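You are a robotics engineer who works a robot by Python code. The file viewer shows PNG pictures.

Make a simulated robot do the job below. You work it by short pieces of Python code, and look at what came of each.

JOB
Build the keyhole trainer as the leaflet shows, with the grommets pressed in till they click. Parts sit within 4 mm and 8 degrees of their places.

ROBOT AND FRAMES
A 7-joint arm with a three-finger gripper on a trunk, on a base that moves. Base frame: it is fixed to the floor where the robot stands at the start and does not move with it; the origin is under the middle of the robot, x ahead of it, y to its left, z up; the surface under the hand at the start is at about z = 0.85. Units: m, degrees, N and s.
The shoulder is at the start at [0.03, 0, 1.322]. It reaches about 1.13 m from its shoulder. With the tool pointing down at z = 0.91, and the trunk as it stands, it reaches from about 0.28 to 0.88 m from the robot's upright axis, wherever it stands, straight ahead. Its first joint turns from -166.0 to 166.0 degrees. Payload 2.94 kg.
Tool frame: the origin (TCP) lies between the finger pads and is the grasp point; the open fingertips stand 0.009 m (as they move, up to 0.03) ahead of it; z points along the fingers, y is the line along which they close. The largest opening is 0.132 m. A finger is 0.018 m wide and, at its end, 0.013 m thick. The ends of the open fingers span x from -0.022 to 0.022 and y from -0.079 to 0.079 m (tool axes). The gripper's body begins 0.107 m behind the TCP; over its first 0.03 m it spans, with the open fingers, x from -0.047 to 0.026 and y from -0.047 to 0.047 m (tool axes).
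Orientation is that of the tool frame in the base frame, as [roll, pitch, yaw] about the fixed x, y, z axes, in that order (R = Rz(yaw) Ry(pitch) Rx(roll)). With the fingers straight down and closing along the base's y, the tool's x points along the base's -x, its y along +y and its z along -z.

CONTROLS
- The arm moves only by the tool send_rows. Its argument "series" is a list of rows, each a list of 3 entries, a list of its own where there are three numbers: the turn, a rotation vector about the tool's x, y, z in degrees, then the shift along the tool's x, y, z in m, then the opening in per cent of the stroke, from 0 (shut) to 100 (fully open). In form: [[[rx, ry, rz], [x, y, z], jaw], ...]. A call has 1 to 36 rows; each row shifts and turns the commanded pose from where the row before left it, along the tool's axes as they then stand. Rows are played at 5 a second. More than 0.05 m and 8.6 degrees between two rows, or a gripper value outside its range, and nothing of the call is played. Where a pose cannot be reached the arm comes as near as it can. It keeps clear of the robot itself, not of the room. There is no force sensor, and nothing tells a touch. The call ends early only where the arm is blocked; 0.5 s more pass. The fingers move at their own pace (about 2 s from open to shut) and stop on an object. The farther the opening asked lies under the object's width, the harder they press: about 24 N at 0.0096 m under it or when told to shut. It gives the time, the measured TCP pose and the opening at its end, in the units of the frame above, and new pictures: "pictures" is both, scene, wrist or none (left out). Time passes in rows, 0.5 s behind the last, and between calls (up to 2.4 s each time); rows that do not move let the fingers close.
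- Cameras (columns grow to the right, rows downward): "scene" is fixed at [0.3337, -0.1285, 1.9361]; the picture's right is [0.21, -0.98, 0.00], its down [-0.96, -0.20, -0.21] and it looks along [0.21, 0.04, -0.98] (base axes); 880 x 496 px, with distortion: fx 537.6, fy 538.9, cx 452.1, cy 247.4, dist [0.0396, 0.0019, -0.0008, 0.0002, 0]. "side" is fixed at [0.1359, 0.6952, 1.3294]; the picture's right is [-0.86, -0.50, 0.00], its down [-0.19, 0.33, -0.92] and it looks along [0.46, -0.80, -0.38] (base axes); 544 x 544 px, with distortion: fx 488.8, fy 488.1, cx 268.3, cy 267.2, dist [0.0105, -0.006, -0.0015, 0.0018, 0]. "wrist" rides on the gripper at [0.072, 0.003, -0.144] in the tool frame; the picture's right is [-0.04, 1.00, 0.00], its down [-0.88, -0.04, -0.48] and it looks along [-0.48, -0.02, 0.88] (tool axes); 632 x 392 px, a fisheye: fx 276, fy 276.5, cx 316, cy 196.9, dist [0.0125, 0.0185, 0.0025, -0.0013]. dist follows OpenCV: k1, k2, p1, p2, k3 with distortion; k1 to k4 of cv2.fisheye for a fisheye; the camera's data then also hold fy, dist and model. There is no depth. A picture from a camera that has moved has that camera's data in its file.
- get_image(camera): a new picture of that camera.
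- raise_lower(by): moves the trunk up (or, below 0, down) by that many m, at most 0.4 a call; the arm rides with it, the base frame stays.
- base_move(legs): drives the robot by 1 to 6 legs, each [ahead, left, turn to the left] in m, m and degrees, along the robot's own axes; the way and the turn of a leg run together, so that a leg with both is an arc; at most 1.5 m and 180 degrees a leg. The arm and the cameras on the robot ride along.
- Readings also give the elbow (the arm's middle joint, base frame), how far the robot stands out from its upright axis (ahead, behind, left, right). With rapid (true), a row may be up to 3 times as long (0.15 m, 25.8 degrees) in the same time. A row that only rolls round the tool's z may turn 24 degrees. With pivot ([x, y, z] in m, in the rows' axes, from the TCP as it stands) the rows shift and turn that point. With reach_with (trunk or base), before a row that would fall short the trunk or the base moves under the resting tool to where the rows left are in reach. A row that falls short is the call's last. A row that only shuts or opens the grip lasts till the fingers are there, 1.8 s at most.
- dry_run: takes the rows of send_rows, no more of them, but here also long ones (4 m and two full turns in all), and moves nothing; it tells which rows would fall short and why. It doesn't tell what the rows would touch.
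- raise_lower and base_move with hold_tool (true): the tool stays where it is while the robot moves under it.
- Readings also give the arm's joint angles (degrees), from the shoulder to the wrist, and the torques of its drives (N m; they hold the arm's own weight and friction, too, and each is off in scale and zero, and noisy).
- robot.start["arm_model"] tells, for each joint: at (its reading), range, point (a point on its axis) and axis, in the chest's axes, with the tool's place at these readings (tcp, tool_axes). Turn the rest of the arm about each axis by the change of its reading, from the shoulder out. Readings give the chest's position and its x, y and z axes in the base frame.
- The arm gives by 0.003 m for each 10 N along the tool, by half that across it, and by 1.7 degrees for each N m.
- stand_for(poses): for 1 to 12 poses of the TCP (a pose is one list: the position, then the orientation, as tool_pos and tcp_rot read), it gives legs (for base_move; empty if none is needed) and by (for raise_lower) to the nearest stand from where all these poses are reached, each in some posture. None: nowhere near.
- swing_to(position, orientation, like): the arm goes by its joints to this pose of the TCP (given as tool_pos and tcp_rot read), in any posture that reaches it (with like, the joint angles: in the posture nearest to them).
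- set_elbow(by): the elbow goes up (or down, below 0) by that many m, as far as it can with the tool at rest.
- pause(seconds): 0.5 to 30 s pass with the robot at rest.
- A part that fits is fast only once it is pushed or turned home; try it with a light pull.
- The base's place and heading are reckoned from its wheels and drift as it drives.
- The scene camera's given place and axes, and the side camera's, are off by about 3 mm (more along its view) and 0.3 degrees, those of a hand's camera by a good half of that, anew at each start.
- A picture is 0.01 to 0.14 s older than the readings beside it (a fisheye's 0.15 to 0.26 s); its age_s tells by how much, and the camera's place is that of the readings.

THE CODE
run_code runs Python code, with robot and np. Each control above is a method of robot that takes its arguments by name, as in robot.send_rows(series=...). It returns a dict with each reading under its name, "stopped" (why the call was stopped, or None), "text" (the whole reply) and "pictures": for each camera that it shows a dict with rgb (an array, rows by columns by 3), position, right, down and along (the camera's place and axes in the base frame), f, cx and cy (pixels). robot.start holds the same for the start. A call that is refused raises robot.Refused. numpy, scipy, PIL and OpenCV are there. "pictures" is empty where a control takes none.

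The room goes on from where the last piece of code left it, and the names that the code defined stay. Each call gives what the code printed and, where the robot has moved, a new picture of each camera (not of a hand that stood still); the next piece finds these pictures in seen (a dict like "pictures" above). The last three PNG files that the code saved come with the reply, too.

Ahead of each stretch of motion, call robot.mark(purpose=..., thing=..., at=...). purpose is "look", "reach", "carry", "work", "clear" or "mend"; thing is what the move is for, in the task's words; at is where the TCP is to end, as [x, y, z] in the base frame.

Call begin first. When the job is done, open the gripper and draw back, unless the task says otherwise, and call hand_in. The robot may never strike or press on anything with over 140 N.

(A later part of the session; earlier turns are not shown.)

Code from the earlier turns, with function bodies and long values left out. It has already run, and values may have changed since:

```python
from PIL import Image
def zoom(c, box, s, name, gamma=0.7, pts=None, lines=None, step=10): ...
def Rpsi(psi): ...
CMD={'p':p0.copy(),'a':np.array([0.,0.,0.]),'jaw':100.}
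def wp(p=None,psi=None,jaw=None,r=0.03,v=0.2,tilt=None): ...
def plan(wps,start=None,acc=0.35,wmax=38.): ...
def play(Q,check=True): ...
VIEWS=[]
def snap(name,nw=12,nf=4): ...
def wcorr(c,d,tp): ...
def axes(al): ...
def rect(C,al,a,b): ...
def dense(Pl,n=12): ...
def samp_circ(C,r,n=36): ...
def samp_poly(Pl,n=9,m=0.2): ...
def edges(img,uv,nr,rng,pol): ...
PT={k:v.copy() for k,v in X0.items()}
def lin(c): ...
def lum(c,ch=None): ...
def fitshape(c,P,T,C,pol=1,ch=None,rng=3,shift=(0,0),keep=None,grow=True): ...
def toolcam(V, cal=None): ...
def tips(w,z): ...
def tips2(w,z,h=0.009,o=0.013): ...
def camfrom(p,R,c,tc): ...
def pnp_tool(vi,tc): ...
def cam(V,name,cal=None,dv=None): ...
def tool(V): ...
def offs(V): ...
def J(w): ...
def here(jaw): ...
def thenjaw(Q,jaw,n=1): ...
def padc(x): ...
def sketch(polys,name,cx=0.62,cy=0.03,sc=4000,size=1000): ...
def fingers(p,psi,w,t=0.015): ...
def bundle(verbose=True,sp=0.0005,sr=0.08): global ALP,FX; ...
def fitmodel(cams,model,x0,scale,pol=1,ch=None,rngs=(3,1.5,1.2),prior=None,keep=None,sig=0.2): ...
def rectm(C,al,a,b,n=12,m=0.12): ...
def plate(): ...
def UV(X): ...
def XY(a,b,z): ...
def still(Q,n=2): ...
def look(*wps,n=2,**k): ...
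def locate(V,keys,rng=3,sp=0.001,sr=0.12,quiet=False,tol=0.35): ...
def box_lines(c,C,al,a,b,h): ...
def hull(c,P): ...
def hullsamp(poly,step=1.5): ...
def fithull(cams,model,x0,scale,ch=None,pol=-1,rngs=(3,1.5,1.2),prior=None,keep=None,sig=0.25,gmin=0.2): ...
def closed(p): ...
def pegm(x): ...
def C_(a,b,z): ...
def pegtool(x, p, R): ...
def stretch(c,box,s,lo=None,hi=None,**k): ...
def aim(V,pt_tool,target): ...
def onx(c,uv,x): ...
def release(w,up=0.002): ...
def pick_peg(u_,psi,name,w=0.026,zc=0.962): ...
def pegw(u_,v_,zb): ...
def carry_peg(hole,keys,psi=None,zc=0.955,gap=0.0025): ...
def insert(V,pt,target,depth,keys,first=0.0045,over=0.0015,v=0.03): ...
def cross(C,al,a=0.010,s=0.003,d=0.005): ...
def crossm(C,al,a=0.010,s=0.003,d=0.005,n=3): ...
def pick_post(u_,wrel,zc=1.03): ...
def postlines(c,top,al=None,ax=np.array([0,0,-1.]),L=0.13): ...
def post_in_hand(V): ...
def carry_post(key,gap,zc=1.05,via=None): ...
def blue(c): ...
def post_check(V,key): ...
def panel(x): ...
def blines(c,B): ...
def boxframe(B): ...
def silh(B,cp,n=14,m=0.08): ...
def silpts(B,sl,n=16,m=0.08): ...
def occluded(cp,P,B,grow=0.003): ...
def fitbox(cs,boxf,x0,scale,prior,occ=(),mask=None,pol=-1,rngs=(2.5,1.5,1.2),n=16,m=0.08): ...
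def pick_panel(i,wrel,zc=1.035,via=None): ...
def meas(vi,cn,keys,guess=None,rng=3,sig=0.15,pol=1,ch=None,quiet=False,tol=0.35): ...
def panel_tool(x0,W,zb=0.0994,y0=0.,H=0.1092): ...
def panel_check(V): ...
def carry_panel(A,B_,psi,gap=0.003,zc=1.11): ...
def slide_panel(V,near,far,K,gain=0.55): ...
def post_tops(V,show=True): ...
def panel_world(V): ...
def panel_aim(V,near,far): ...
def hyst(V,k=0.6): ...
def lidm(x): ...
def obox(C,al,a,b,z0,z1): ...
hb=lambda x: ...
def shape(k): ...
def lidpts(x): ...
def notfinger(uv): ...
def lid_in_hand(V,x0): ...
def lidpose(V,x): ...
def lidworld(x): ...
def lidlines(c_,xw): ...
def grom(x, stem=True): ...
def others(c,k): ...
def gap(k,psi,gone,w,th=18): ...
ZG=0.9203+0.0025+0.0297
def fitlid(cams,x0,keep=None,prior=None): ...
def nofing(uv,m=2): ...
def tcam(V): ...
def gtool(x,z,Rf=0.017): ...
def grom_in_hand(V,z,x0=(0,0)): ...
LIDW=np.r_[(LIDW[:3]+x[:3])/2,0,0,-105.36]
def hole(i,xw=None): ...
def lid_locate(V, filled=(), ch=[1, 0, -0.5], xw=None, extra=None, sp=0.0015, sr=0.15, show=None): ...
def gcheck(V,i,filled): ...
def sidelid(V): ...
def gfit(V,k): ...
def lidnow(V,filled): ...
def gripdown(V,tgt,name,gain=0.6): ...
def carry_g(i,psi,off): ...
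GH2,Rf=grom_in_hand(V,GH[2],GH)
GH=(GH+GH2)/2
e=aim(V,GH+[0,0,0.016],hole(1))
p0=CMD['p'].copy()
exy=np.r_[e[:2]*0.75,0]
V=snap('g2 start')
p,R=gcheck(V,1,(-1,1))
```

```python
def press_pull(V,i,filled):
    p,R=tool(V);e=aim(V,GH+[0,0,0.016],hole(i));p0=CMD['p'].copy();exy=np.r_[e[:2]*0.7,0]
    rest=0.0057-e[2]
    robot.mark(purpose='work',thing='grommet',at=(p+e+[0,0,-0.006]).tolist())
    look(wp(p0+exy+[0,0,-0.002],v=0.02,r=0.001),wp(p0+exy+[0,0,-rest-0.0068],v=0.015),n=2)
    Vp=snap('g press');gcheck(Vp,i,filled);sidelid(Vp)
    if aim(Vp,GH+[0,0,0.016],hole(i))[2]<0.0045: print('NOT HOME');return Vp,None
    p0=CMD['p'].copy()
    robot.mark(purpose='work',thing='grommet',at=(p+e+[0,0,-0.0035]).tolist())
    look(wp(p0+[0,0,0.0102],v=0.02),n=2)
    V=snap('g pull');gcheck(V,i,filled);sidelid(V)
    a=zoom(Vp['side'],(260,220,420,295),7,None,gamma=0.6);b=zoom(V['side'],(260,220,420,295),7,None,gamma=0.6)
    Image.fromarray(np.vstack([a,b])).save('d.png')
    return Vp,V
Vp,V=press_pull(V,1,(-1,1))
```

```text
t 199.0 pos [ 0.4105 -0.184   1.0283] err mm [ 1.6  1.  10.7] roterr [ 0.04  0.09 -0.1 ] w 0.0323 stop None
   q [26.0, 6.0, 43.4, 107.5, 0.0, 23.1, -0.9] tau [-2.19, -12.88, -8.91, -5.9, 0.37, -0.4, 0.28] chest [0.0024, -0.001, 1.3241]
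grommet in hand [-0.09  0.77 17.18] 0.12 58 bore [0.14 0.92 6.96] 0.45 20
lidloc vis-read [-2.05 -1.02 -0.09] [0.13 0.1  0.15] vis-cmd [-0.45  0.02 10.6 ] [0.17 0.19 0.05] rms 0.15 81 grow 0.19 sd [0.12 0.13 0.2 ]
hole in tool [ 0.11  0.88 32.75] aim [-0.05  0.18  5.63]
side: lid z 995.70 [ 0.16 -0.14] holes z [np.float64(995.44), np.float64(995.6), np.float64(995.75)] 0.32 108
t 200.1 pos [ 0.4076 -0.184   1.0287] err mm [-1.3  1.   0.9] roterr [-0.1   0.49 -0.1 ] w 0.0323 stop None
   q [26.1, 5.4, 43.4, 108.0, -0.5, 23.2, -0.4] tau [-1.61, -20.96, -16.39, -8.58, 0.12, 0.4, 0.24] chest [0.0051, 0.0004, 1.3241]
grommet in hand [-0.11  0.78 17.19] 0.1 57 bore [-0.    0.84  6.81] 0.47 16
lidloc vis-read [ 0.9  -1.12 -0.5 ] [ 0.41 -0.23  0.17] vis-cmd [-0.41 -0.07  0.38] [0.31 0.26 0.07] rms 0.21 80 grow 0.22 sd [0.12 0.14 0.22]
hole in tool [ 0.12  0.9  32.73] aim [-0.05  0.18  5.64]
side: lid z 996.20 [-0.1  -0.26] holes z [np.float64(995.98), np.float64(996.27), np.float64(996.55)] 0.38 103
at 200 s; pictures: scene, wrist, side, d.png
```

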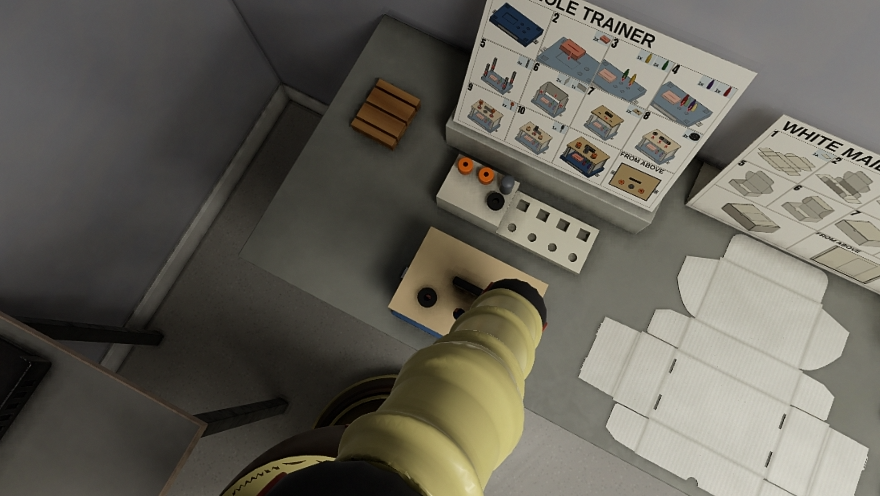

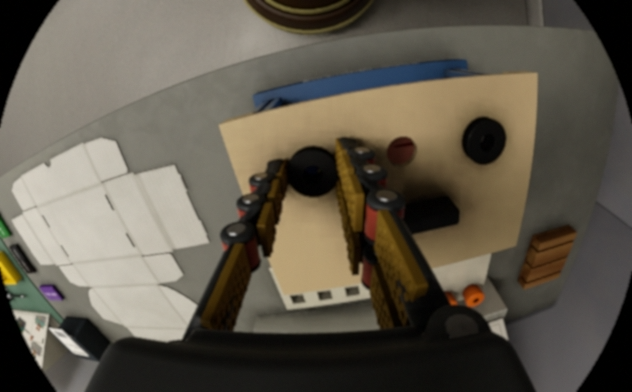

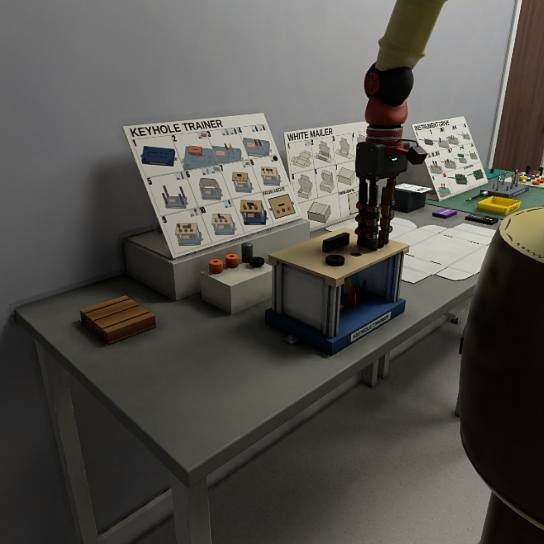

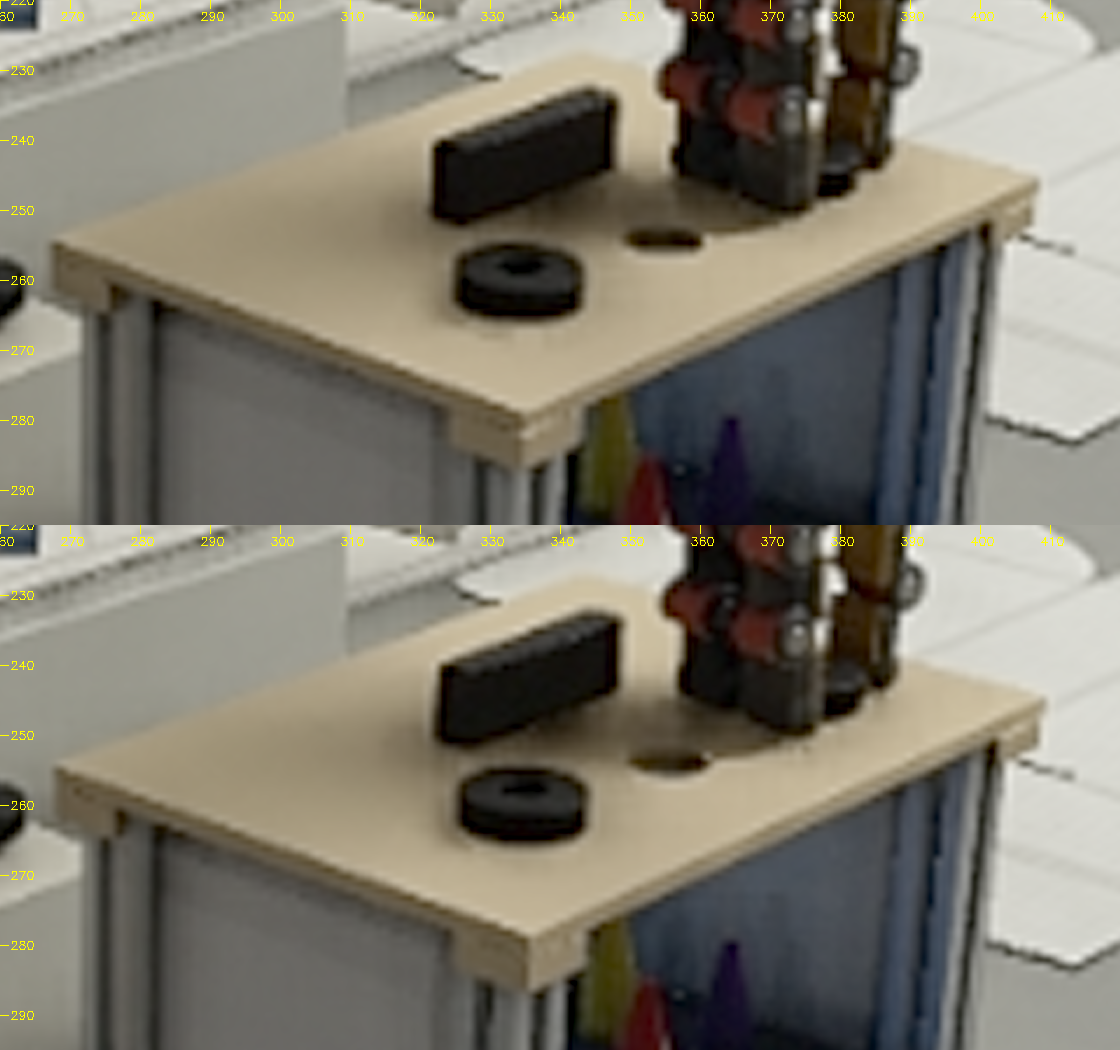

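```python
def setdown_release(i,down,w=0.0415):
    p0=CMD['p'].copy()
    robot.mark(purpose='work',thing='grommet',at=(hole(i)+[0,0,0.032]).tolist())
    play(plan([wp(p0+[0,0,-down],v=0.02)]))
    robot.mark(purpose='clear',thing='grommet',at=(hole(i)+[0,0,0.07]).tolist())
    play(np.array([np.r_[CMD['p'],CMD['a'],J(w)]]))
setdown_release(1,0.0036)
OFF=np.array([-0.0001,0.0016,0.0022])
pg=PT['g3'].copy();pg[2]=ZG
robot.mark(purpose='reach',thing='grommet',at=pg.tolist())
pc=pg-OFF;p0=CMD['p'].copy()
Q=plan([wp(np.r_[p0[:2],1.068],v=0.12,r=0.014),wp(np.r_[pc[:2],1.064],psi=7,v=0.2,r=0.05),wp(pc+[0,0,0.024],v=0.12)])
for q in Q: print(np.round(UV(q[:3])*1000,1),np.round(q[3:],1))
play(still(Q,3))
V=snap('over g3')
zoom(V['wrist'],(0,0,632,392),2,'w.png',step=50)
```

```text
t 201.3 pos [ 0.4093 -0.1841  1.0279] err mm [0.4 0.9 3.7] roterr [ 0.09 -0.04 -0.1 ] w 0.0323 stop None
   q [26.1, 5.7, 43.5, 107.9, 0.3, 22.9, -1.3] tau [-1.4, -16.83, -12.94, -7.67, 0.28, 0.25, 0.36] chest [0.0044, -0.0006, 1.3239]
t 202.1 pos [ 0.4093 -0.1844  1.0269] err mm [0.4 0.6 2.7] roterr [ 0.   0.  -0.1] w 0.0414 stop None
   q [26.1, 5.7, 43.6, 107.8, 0.3, 22.8, -1.2] tau [-0.21, -18.74, -13.18, -6.68, 0.21, 0.35, 0.18] chest [0.0048, -0.0003, 1.3238]
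[  63.6  -35.1 1031.7] [-25.    0.    0.   31.4]
[  63.6  -35.1 1051.8] [-25.    0.    0.   31.4]
[  56.6  -18.7 1067.7] [-22.7   0.    0.   31.4]
[  41.6   16.4 1067.1] [-17.9   0.    0.   31.4]
[  26.3   51.9 1066.5] [-13.    0.    0.   31.4]
[  11.1   87.5 1065.9] [-8.1  0.   0.  31.4]
[  -4.1  123.1 1065.3] [-3.2  0.   0.  31.4]
[ -19.3  158.6 1064.3] [ 1.7  0.   0.  31.4]
[ -31.2  186.4 1050.6] [ 5.5  0.   0.  31.4]
[ -35.4  196.3 1025.5] [ 6.9  0.   0.  31.4]
[ -35.7  197.  1001.9] [ 7.   0.   0.  31.4]
[-35.7 197.  981.8] [ 7.   0.   0.  31.4]
[-35.7 197.  974.3] [ 7.   0.   0.  31.4]
t 206.0 pos [ 0.6593 -0.15    0.9772] err mm [0.3 1.5 2.9] roterr [ 0.15  0.42 -0.  ] w 0.0414 stop None
   q [13.5, 36.0, 32.4, 73.7, 0.2, 38.0, -20.6] tau [-0.36, -32.03, -18.66, -11.05, 0.33, 0.51, 0.32] chest [0.0079, -0.0014, 1.3234]
at 206 s; pictures: scene, wrist, side, w.png
```

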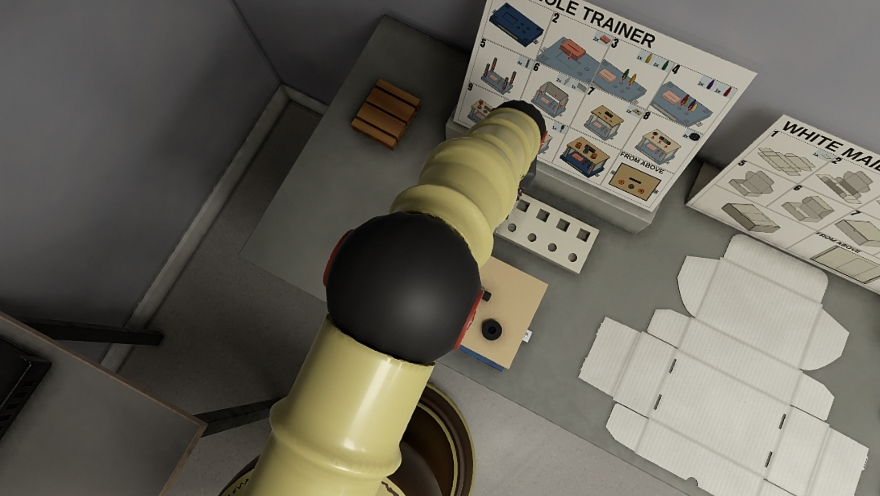

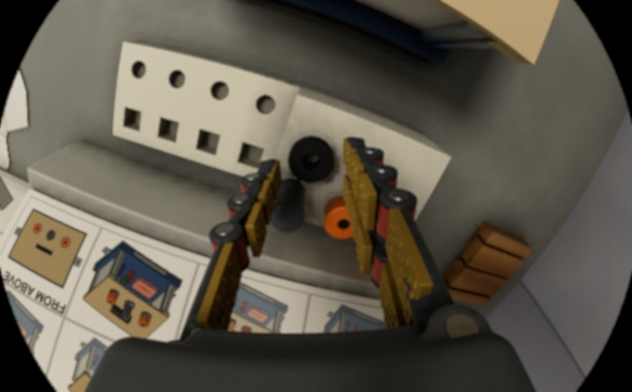

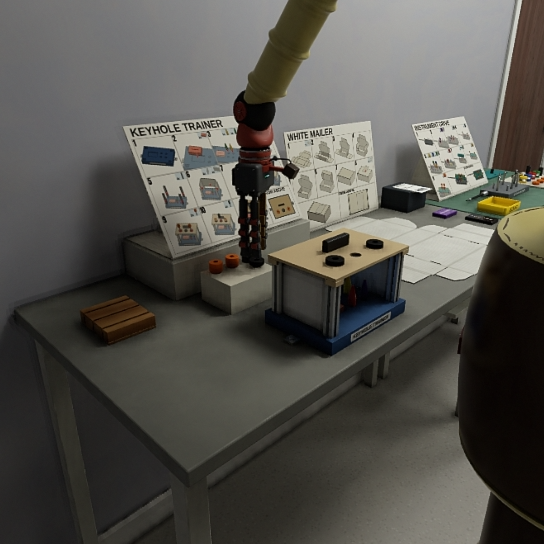

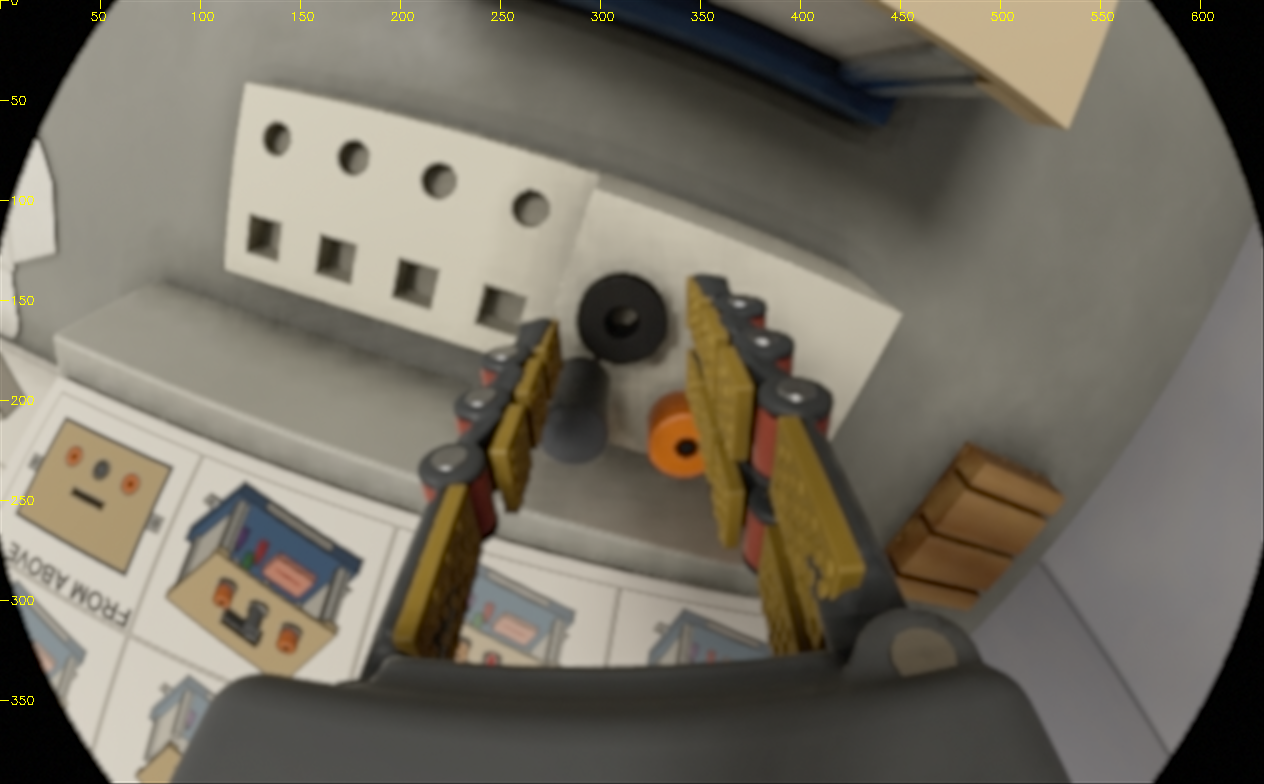

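```python
KG=['q0','q1','q2','q3','r1','r2','r3']
p,R=locate(V,KG,rng=4,quiet=True)
gx=gfit(V,'g3');xl=lidnow(V,(-1,1))
Vo3=V
if np.linalg.norm((gx-p)[:2])<0.003:
    V=gripdown(V,np.r_[gx[:2],ZG],'grommet')
    p,R=locate(V,KG,rng=4,quiet=True);print(np.round(UV(p)*1000,2))
    GH,Rf=grom_in_hand(V,p[2]-0.9303);print(GH)
    zoom(V['wrist'],(200,80,430,300),5,'w.png',step=20,gamma=0.6)
im=zoom(Vo3['wrist'],(0,195,200,345),6,None,step=500,gamma=0.9);Image.fromarray(im[::-1,::-1]).save('l.png')
```

```text
vis-read [ 0.13  0.66 -1.29] [ 0.1  -0.01 -0.09] vis-cmd [0.41 2.12 1.61] [ 0.25  0.41 -0.09] res [-0.04  0.06 -0.04  0.06  0.02 -0.09  0.03 -0.09  0.02 -0.03 -0.01 -0.    0.06  0.07]
g3 [-37.41 196.86 930.34] 17.26 in tool [-0.21 -0.68 45.57] 0.13 60
lid [  0.51  -0.31 995.89] [   0.17   -0.24 -105.18] 0.44 200
e [ -0.0345  -0.4494 -23.4121]
t 208.3 pos [ 0.6596 -0.1488  0.9537] err mm [0.6 2.9 2.8] roterr [-0.2  -0.02  0.  ] w 0.0326 stop None
   q [13.4, 37.8, 33.1, 72.8, -0.3, 35.9, -20.0] tau [-1.17, -33.06, -19.04, -10.16, 0.35, 0.42, 0.22] chest [0.008, -0.0015, 1.3234]
vis-read [-0.45 -0.74  0.16] [ 0.03  0.03 -0.11] vis-cmd [0.14 2.2  2.97] [-0.17  0.01 -0.11] res [-0.03  0.12 -0.04  0.01 -0.04 -0.13 -0.02 -0.04  0.03  0.    0.04 -0.01  0.05  0.03]
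[-37.59 196.55 953.86]
grommet in hand [-0.02  0.07 17.25] 0.15 36 bore [ 0.94 -0.1   6.71] 0.15 21
[-0.      0.0001  0.0236]
at 208 s; pictures: scene, wrist, side, w.png, l.png
```

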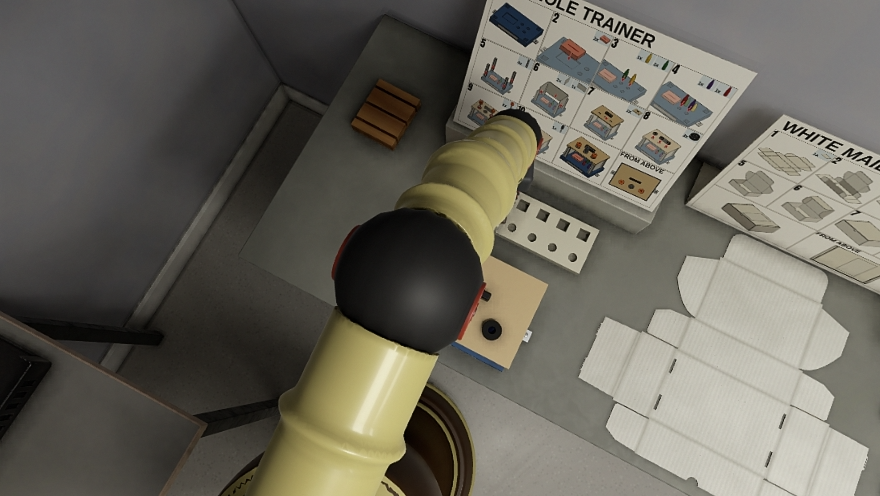

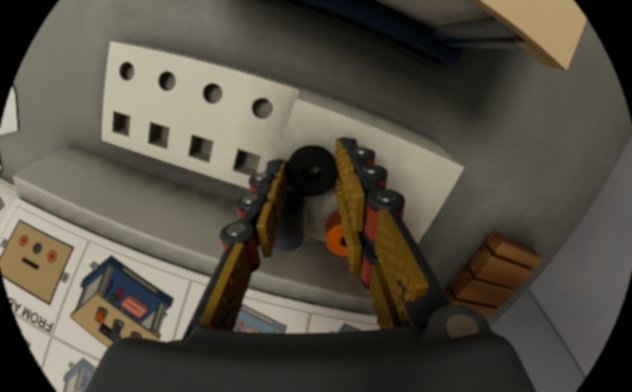

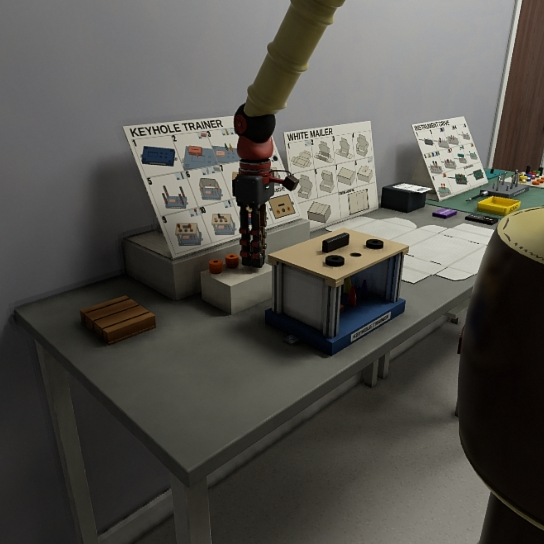

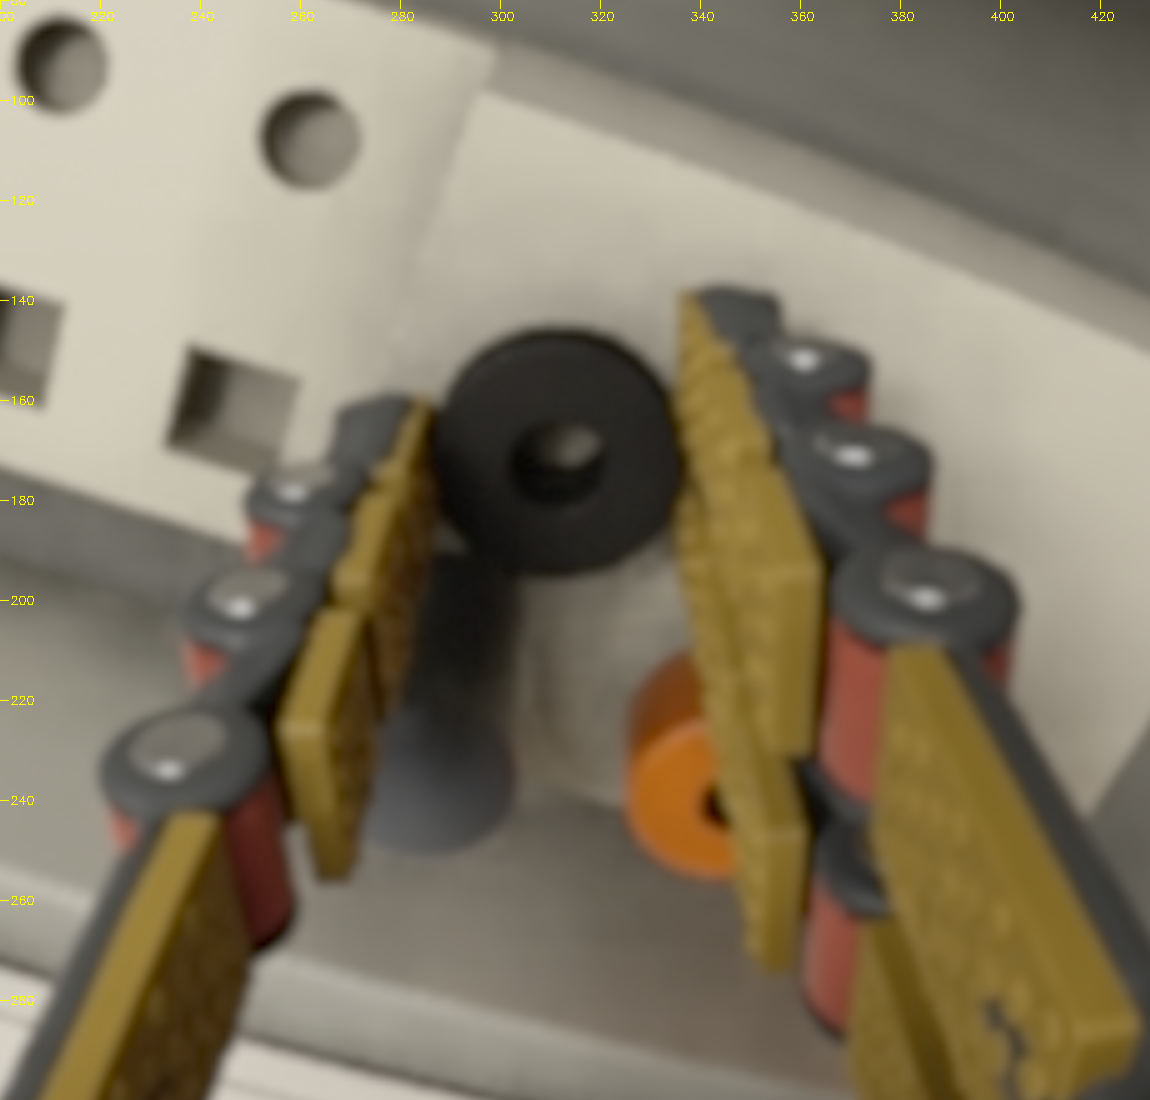

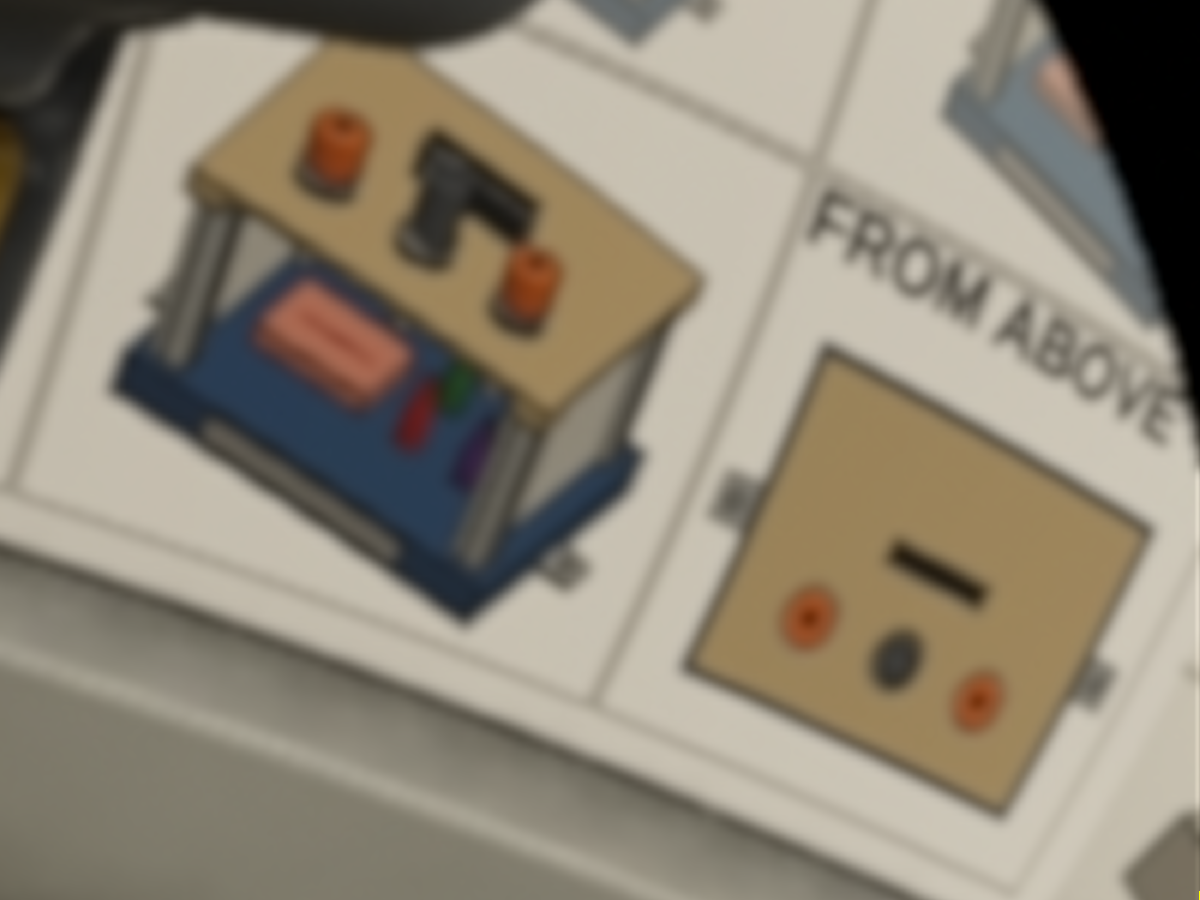

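```python
sidelid(V);sidelid(VIEWS[67]);sidelid(VIEWS[61])
LIDW[:3]=XY(0.0005,-0.0002,0.99547);LIDW[5]=-105.2
V=carry_g(0,-12,np.array([-0.0002,0.0015,0.003]))
GH2,Rf=grom_in_hand(V,GH[2],GH)
p,R=lid_locate(V,filled=(-1,0,1),ch=[1,0,-1],show='w.png')
print('hole in tool',np.round(R.inv().apply(hole(0)-p)*1000,2),'aim',np.round(aim(V,GH2+[0,0,0.016],hole(0))*1000,2))
```

```text
side: lid z 995.56 [ 0.16 -0.17] holes z [np.float64(995.28), np.float64(995.46), np.float64(995.65)] 0.36 127
side: lid z 995.52 [ 0.19 -0.13] holes z [np.float64(995.26), np.float64(995.41), np.float64(995.55)] 0.31 147
side: lid z 995.69 [ 0.12 -0.1 ] holes z [np.float64(995.51), np.float64(995.62), np.float64(995.73)] 0.24 168
[-35.4 197.  958.3] [7. 0. 0. 0.]
[-35.4 197.  976.3] [7. 0. 0. 0.]
[-35.4 197.  998.6] [7. 0. 0. 0.]
[ -35.4  196.9 1033. ] [7. 0. 0. 0.]
[ -32.6  179.3 1064.6] [5.6 0.  0.  0. ]
[ -26.6  142.1 1069. ] [2.5 0.  0.  0. ]
[ -20.4  104.3 1069. ] [-0.6  0.   0.   0. ]
[ -14.3   66.5 1069. ] [-3.7  0.   0.   0. ]
[  -8.2   28.7 1069. ] [-6.8  0.   0.   0. ]
[  -2.2   -8.7 1069. ] [-9.8  0.   0.   0. ]
[   1.8  -33.5 1059.8] [-11.8   0.    0.    0. ]
[   2.2  -35.5 1042.9] [-12.   0.   0.   0.]
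[   2.2  -35.5 1035.5] [-12.   0.   0.   0.]
t 211.8 pos [ 0.4246 -0.125   1.039 ] err mm [-0.3  0.7  3.5] roterr [-0.   0.   0.1] w 0.0326 stop None
   q [17.7, 3.3, 43.5, 109.4, 0.2, 23.5, -6.0] tau [-0.77, -18.95, -14.07, -7.28, 0.25, 0.41, 0.18] chest [0.0055, -0.0007, 1.3242]
grommet in hand [ 0.11  0.12 17.22] 0.14 49 bore [0.88 0.02 6.64] 0.12 11
lidloc vis-read [-0.95  0.69  0.89] [0.02 0.19 0.06] vis-cmd [-1.25  1.43  4.36] [0.02 0.19 0.16] rms 0.18 70 grow 0.04 sd [0.21 0.3  0.27]
hole in tool [-1.18  0.37 44.42] aim [ 1.29 -0.02 -4.86]
at 212 s; pictures: scene, wrist, side, w.png
```

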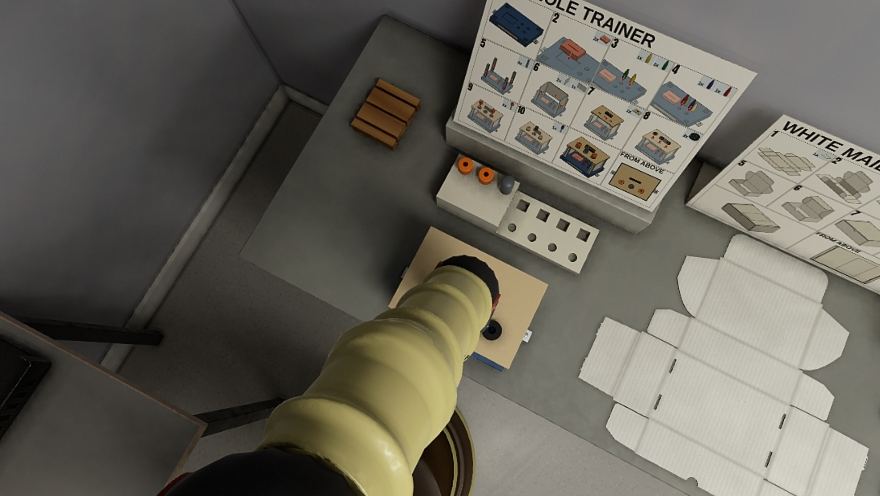

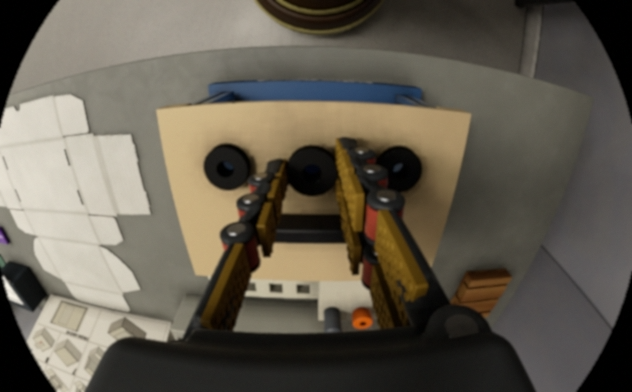

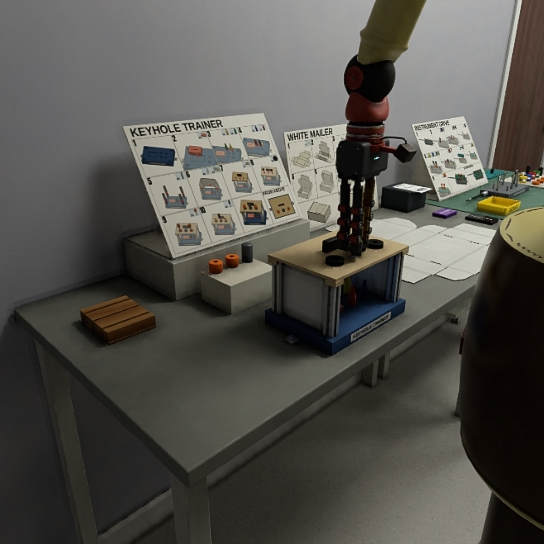

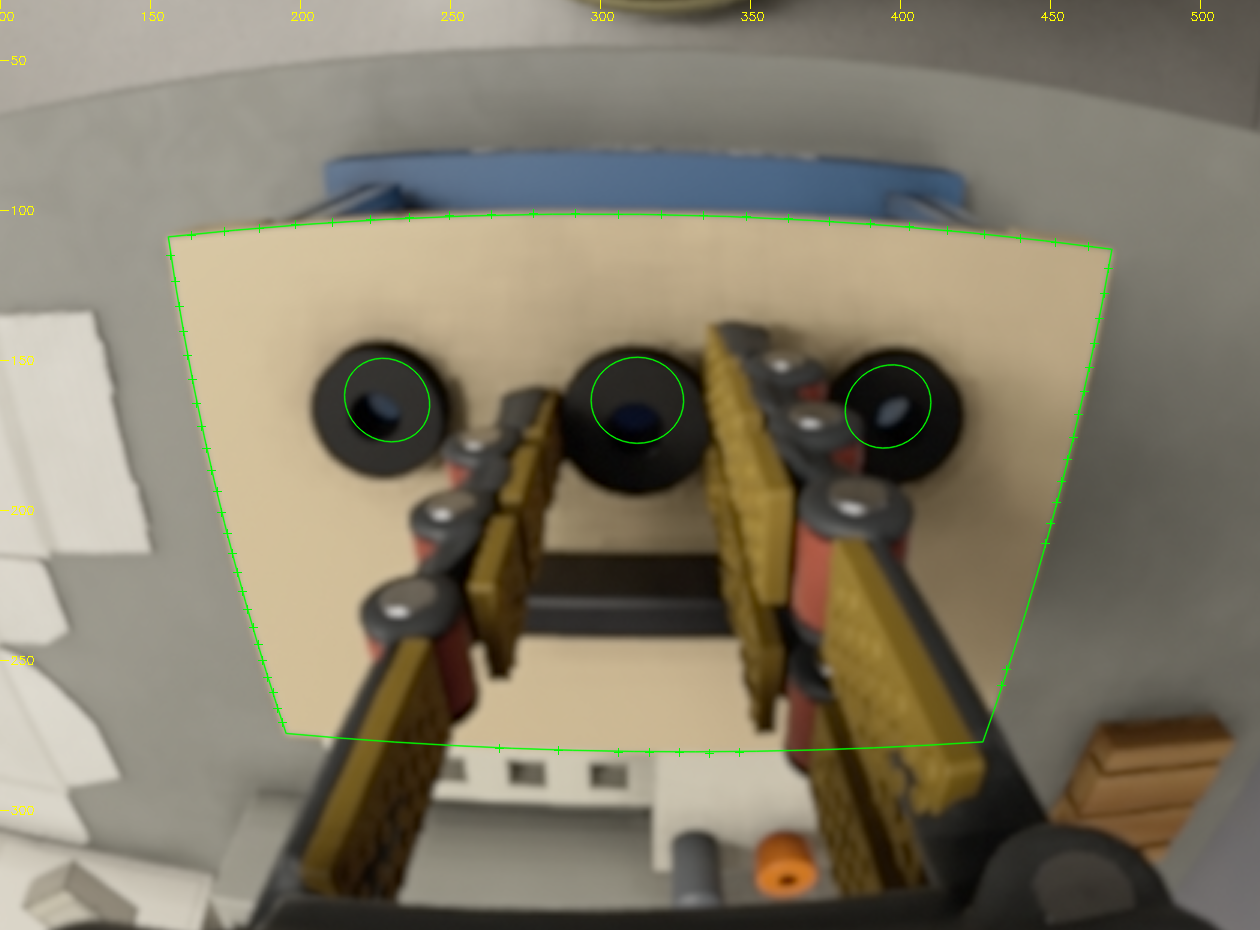

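```python
GH=(GH+GH2)/2
e=aim(V,GH+[0,0,0.016],hole(0));p0=CMD['p'].copy();exy=np.r_[e[:2]*0.65,0]
robot.mark(purpose='carry',thing='grommet',at=(p+e+[0,0,-0.006]).tolist())
look(wp(p0+exy+[0,0,e[2]+0.002],v=0.02,r=0.001),wp(p0+exy+[0,0,e[2]-0.0022],v=0.02),n=2)
V=snap('g3 start')
p,R=gcheck(V,0,(-1,0,1))
```

```text
t 212.6 pos [ 0.4255 -0.1243  1.0318] err mm [-0.2  1.4  3.3] roterr [-0.02 -0.1   0.1 ] w 0.0326 stop None
   q [17.7, 4.2, 43.9, 108.9, 0.2, 22.7, -6.0] tau [-0.37, -19.26, -13.94, -7.48, 0.23, 0.26, 0.21] chest [0.0053, -0.0007, 1.3242]
grommet in hand [ 0.09  0.22 17.28] 0.16 48 bore [0.92 0.04 6.64] 0.16 11
lidloc vis-read [ 0.34 -0.23  0.22] [0.04 0.33 0.1 ] vis-cmd [0.14 1.2  3.55] [0.02 0.24 0.2 ] rms 0.19 73 grow 0.08 sd [0.21 0.28 0.28]
hole in tool [ 1.    0.14 36.55] aim [-0.92  0.24  3.01]
at 213 s; pictures: scene, wrist, side
```

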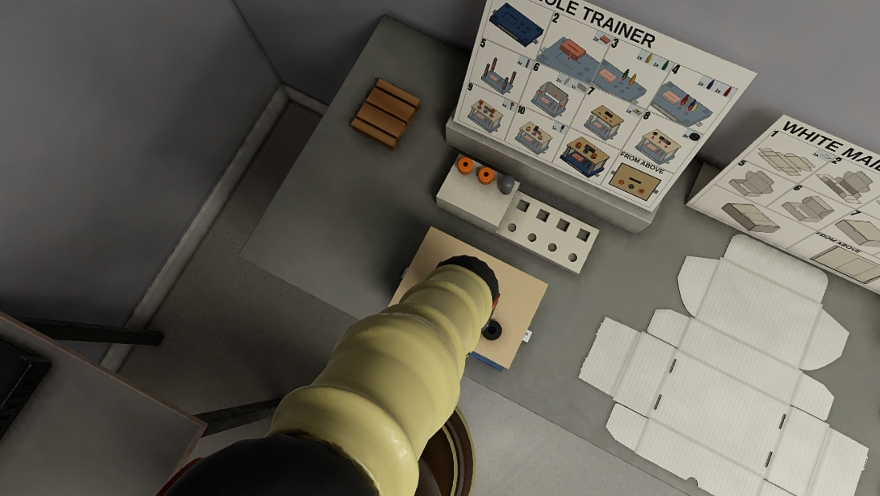

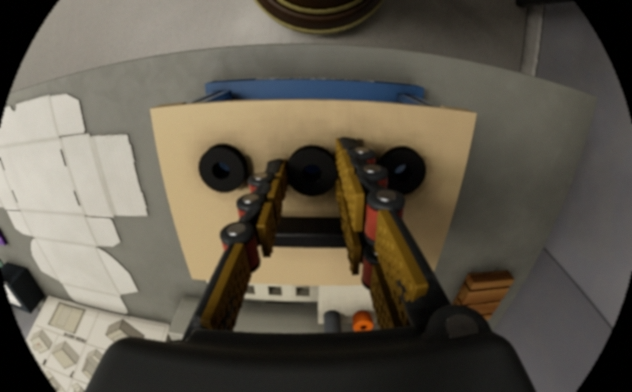

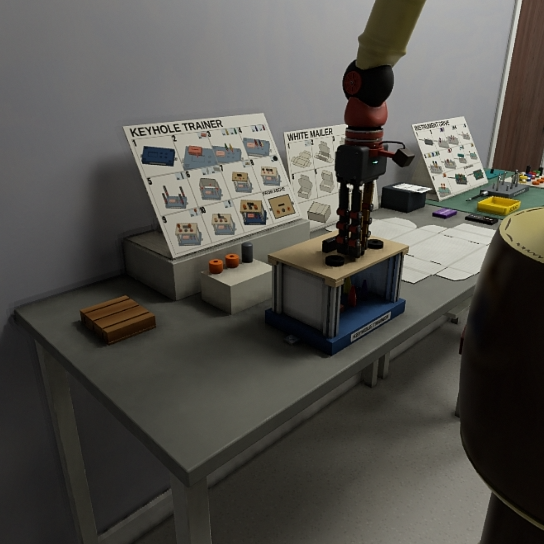

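```python
Vp,V=press_pull(V,0,(-1,0,1))
```

```text
t 213.9 pos [ 0.4257 -0.1244  1.0283] err mm [0.6 1.2 9.3] roterr [-0.02 -0.1   0.  ] w 0.0326 stop None
   q [17.7, 4.8, 44.1, 108.4, 0.2, 22.5, -5.9] tau [-1.32, -12.77, -9.17, -6.34, 0.13, -0.5, 0.34] chest [0.0027, 0.0001, 1.3242]
grommet in hand [ 0.08  0.11 17.23] 0.11 47 bore [0.76 0.01 6.59] 0.16 11
lidloc vis-read [-0.29  0.11  0.9 ] [0.01 0.31 0.19] vis-cmd [ 0.36  1.28 10.22] [-0.01  0.21  0.19] rms 0.19 74 grow 0.06 sd [0.19 0.27 0.25]
hole in tool [ 0.57  0.   33.73] aim [-0.52  0.02  5.83]
side: lid z 995.39 [0.12 0.04] holes z [np.float64(995.36), np.float64(995.31), np.float64(995.27)] 0.47 94
t 215.0 pos [ 0.4236 -0.1234  1.0312] err mm [-1.5  2.2  2. ] roterr [0.12 0.08 0.1 ] w 0.0326 stop None
   q [17.7, 4.2, 44.0, 109.0, 0.4, 22.8, -6.2] tau [-0.91, -20.24, -16.0, -8.45, 0.14, 0.24, 0.28] chest [0.0046, -0.0005, 1.3239]
grommet in hand [ 0.11  0.11 17.22] 0.14 48 bore [ 0.99 -0.    6.72] 0.21 11
lidloc vis-read [ 1.46 -1.08 -1.99] [-0.09 -0.7   0.03] vis-cmd [0.   1.09 0.03] [ 0.03 -0.63  0.13] rms 0.26 71 grow 0.01 sd [0.19 0.31 0.24]
hole in tool [ 0.74  0.13 33.73] aim [-0.74  0.17  5.82]
side: lid z 996.79 [-1.02  0.07] holes z [np.float64(997.5), np.float64(997.43), np.float64(997.35)] 0.45 91
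at 215 s; pictures: scene, wrist, side, d.png
```

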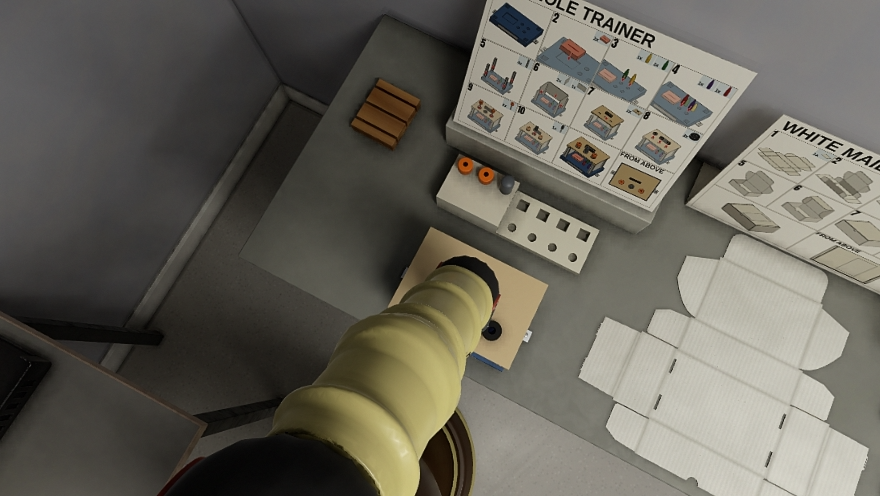

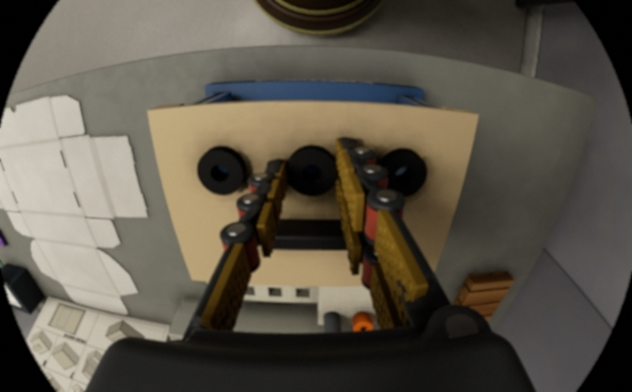

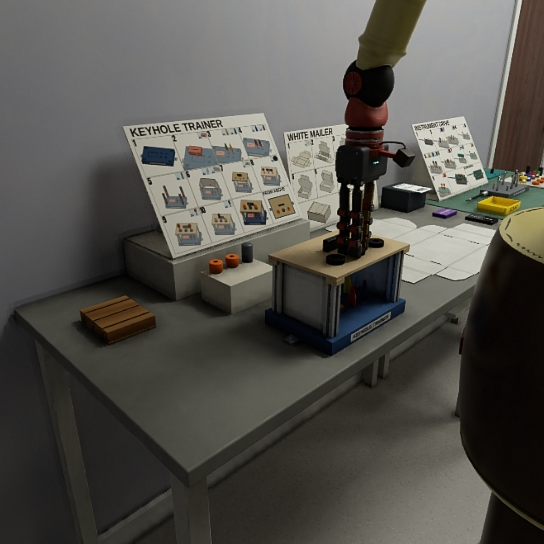

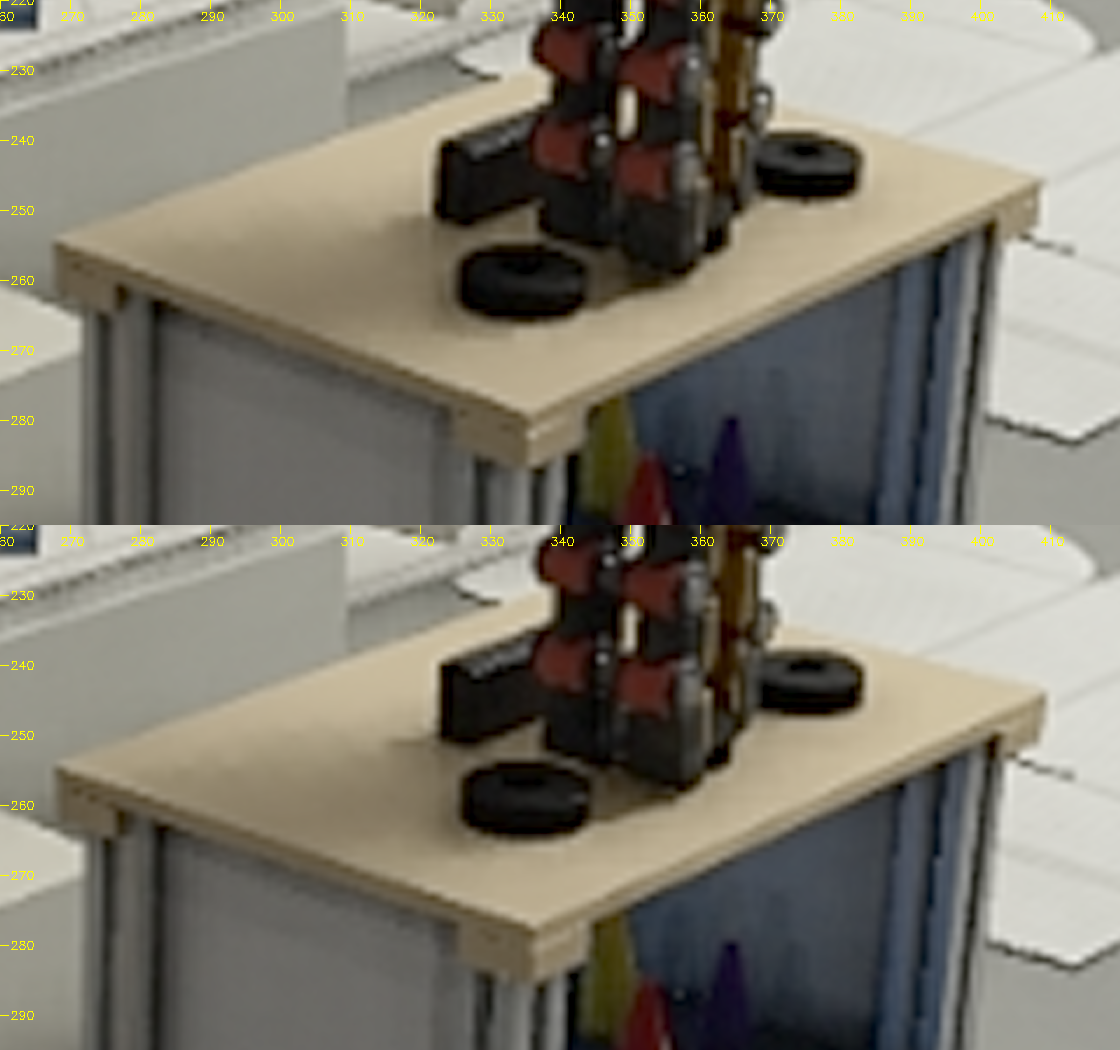

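```python
setdown_release(0,0.0042,w=0.040)
OFF=np.array([-0.0001,0.002,0.0022])
ZPORT=0.914+0.007+0.0297
pg=PT['t1'].copy();pg[2]=ZPORT
robot.mark(purpose='reach',thing='port',at=pg.tolist())
pc=pg-OFF;p0=CMD['p'].copy()
Q=plan([wp(np.r_[p0[:2],1.070],v=0.12,r=0.012),wp(np.r_[pc[:2],1.064],psi=40,v=0.2,r=0.05),wp(pc+[0,0,0.028],v=0.12)])
for q in Q: print(np.round(UV(q[:3])*1000,1),np.round(q[3:],1))
play(still(Q,3))
V=snap('over t1')
zoom(V['wrist'],(0,0,632,392),2,'w.png',step=50)
```

```text
t 215.6 pos [ 0.4241 -0.1244  1.0282] err mm [-1.   1.2  3.2] roterr [ 0.08 -0.12  0.1 ] w 0.0326 stop None
   q [17.6, 4.3, 44.3, 108.9, 0.1, 22.1, -5.7] tau [-0.95, -17.39, -13.55, -6.99, 0.42, 0.32, 0.13] chest [0.0041, -0.0004, 1.3241]
t 216.4 pos [ 0.4244 -0.1247  1.0277] err mm [-0.7  0.9  2.7] roterr [-0.   0.   0.1] w 0.0397 stop None
   q [17.6, 4.4, 44.2, 108.8, 0.0, 22.2, -5.7] tau [-0.49, -19.47, -14.24, -7.2, 0.28, 0.41, 0.24] chest [0.0043, -0.0004, 1.324]
[   2.   -35.4 1032.6] [-12.    0.    0.   30.3]
[   2.   -35.4 1053. ] [-12.    0.    0.   30.3]
[  -4.3  -21.6 1069.7] [-9.3  0.   0.  30.3]
[ -20.    13.1 1068.9] [-2.6  0.   0.  30.3]
[ -36.1   48.7 1068.1] [ 4.2  0.   0.  30.3]
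[ -52.3   84.3 1067.3] [11.1  0.   0.  30.3]
[ -68.4  119.9 1066.5] [18.   0.   0.  30.3]
[ -84.5  155.5 1065.7] [24.9  0.   0.  30.3]
[-100.6  191.  1064.9] [31.7  0.   0.  30.3]
[-114.1  220.8 1053.5] [37.5  0.   0.  30.3]
[-119.5  232.7 1028.6] [39.8  0.   0.  30.3]
[-120.   233.9 1004.5] [40.   0.   0.  30.3]
[-120.   233.9  984.2] [40.   0.   0.  30.3]
[-120.   233.9  976.5] [40.   0.   0.  30.3]
t 219.9 pos [ 0.7155 -0.0774  0.9793] err mm [-1.6  2.7  2.8] roterr [ 0.14 -0.01 -0.2 ] w 0.0397 stop None
   q [6.6, 41.4, 29.2, 66.6, 0.2, 42.3, -46.6] tau [-1.41, -34.31, -19.27, -11.76, 0.2, 0.41, 0.35] chest [0.0095, -0.0002, 1.3233]
at 220 s; pictures: scene, wrist, side, w.png
```

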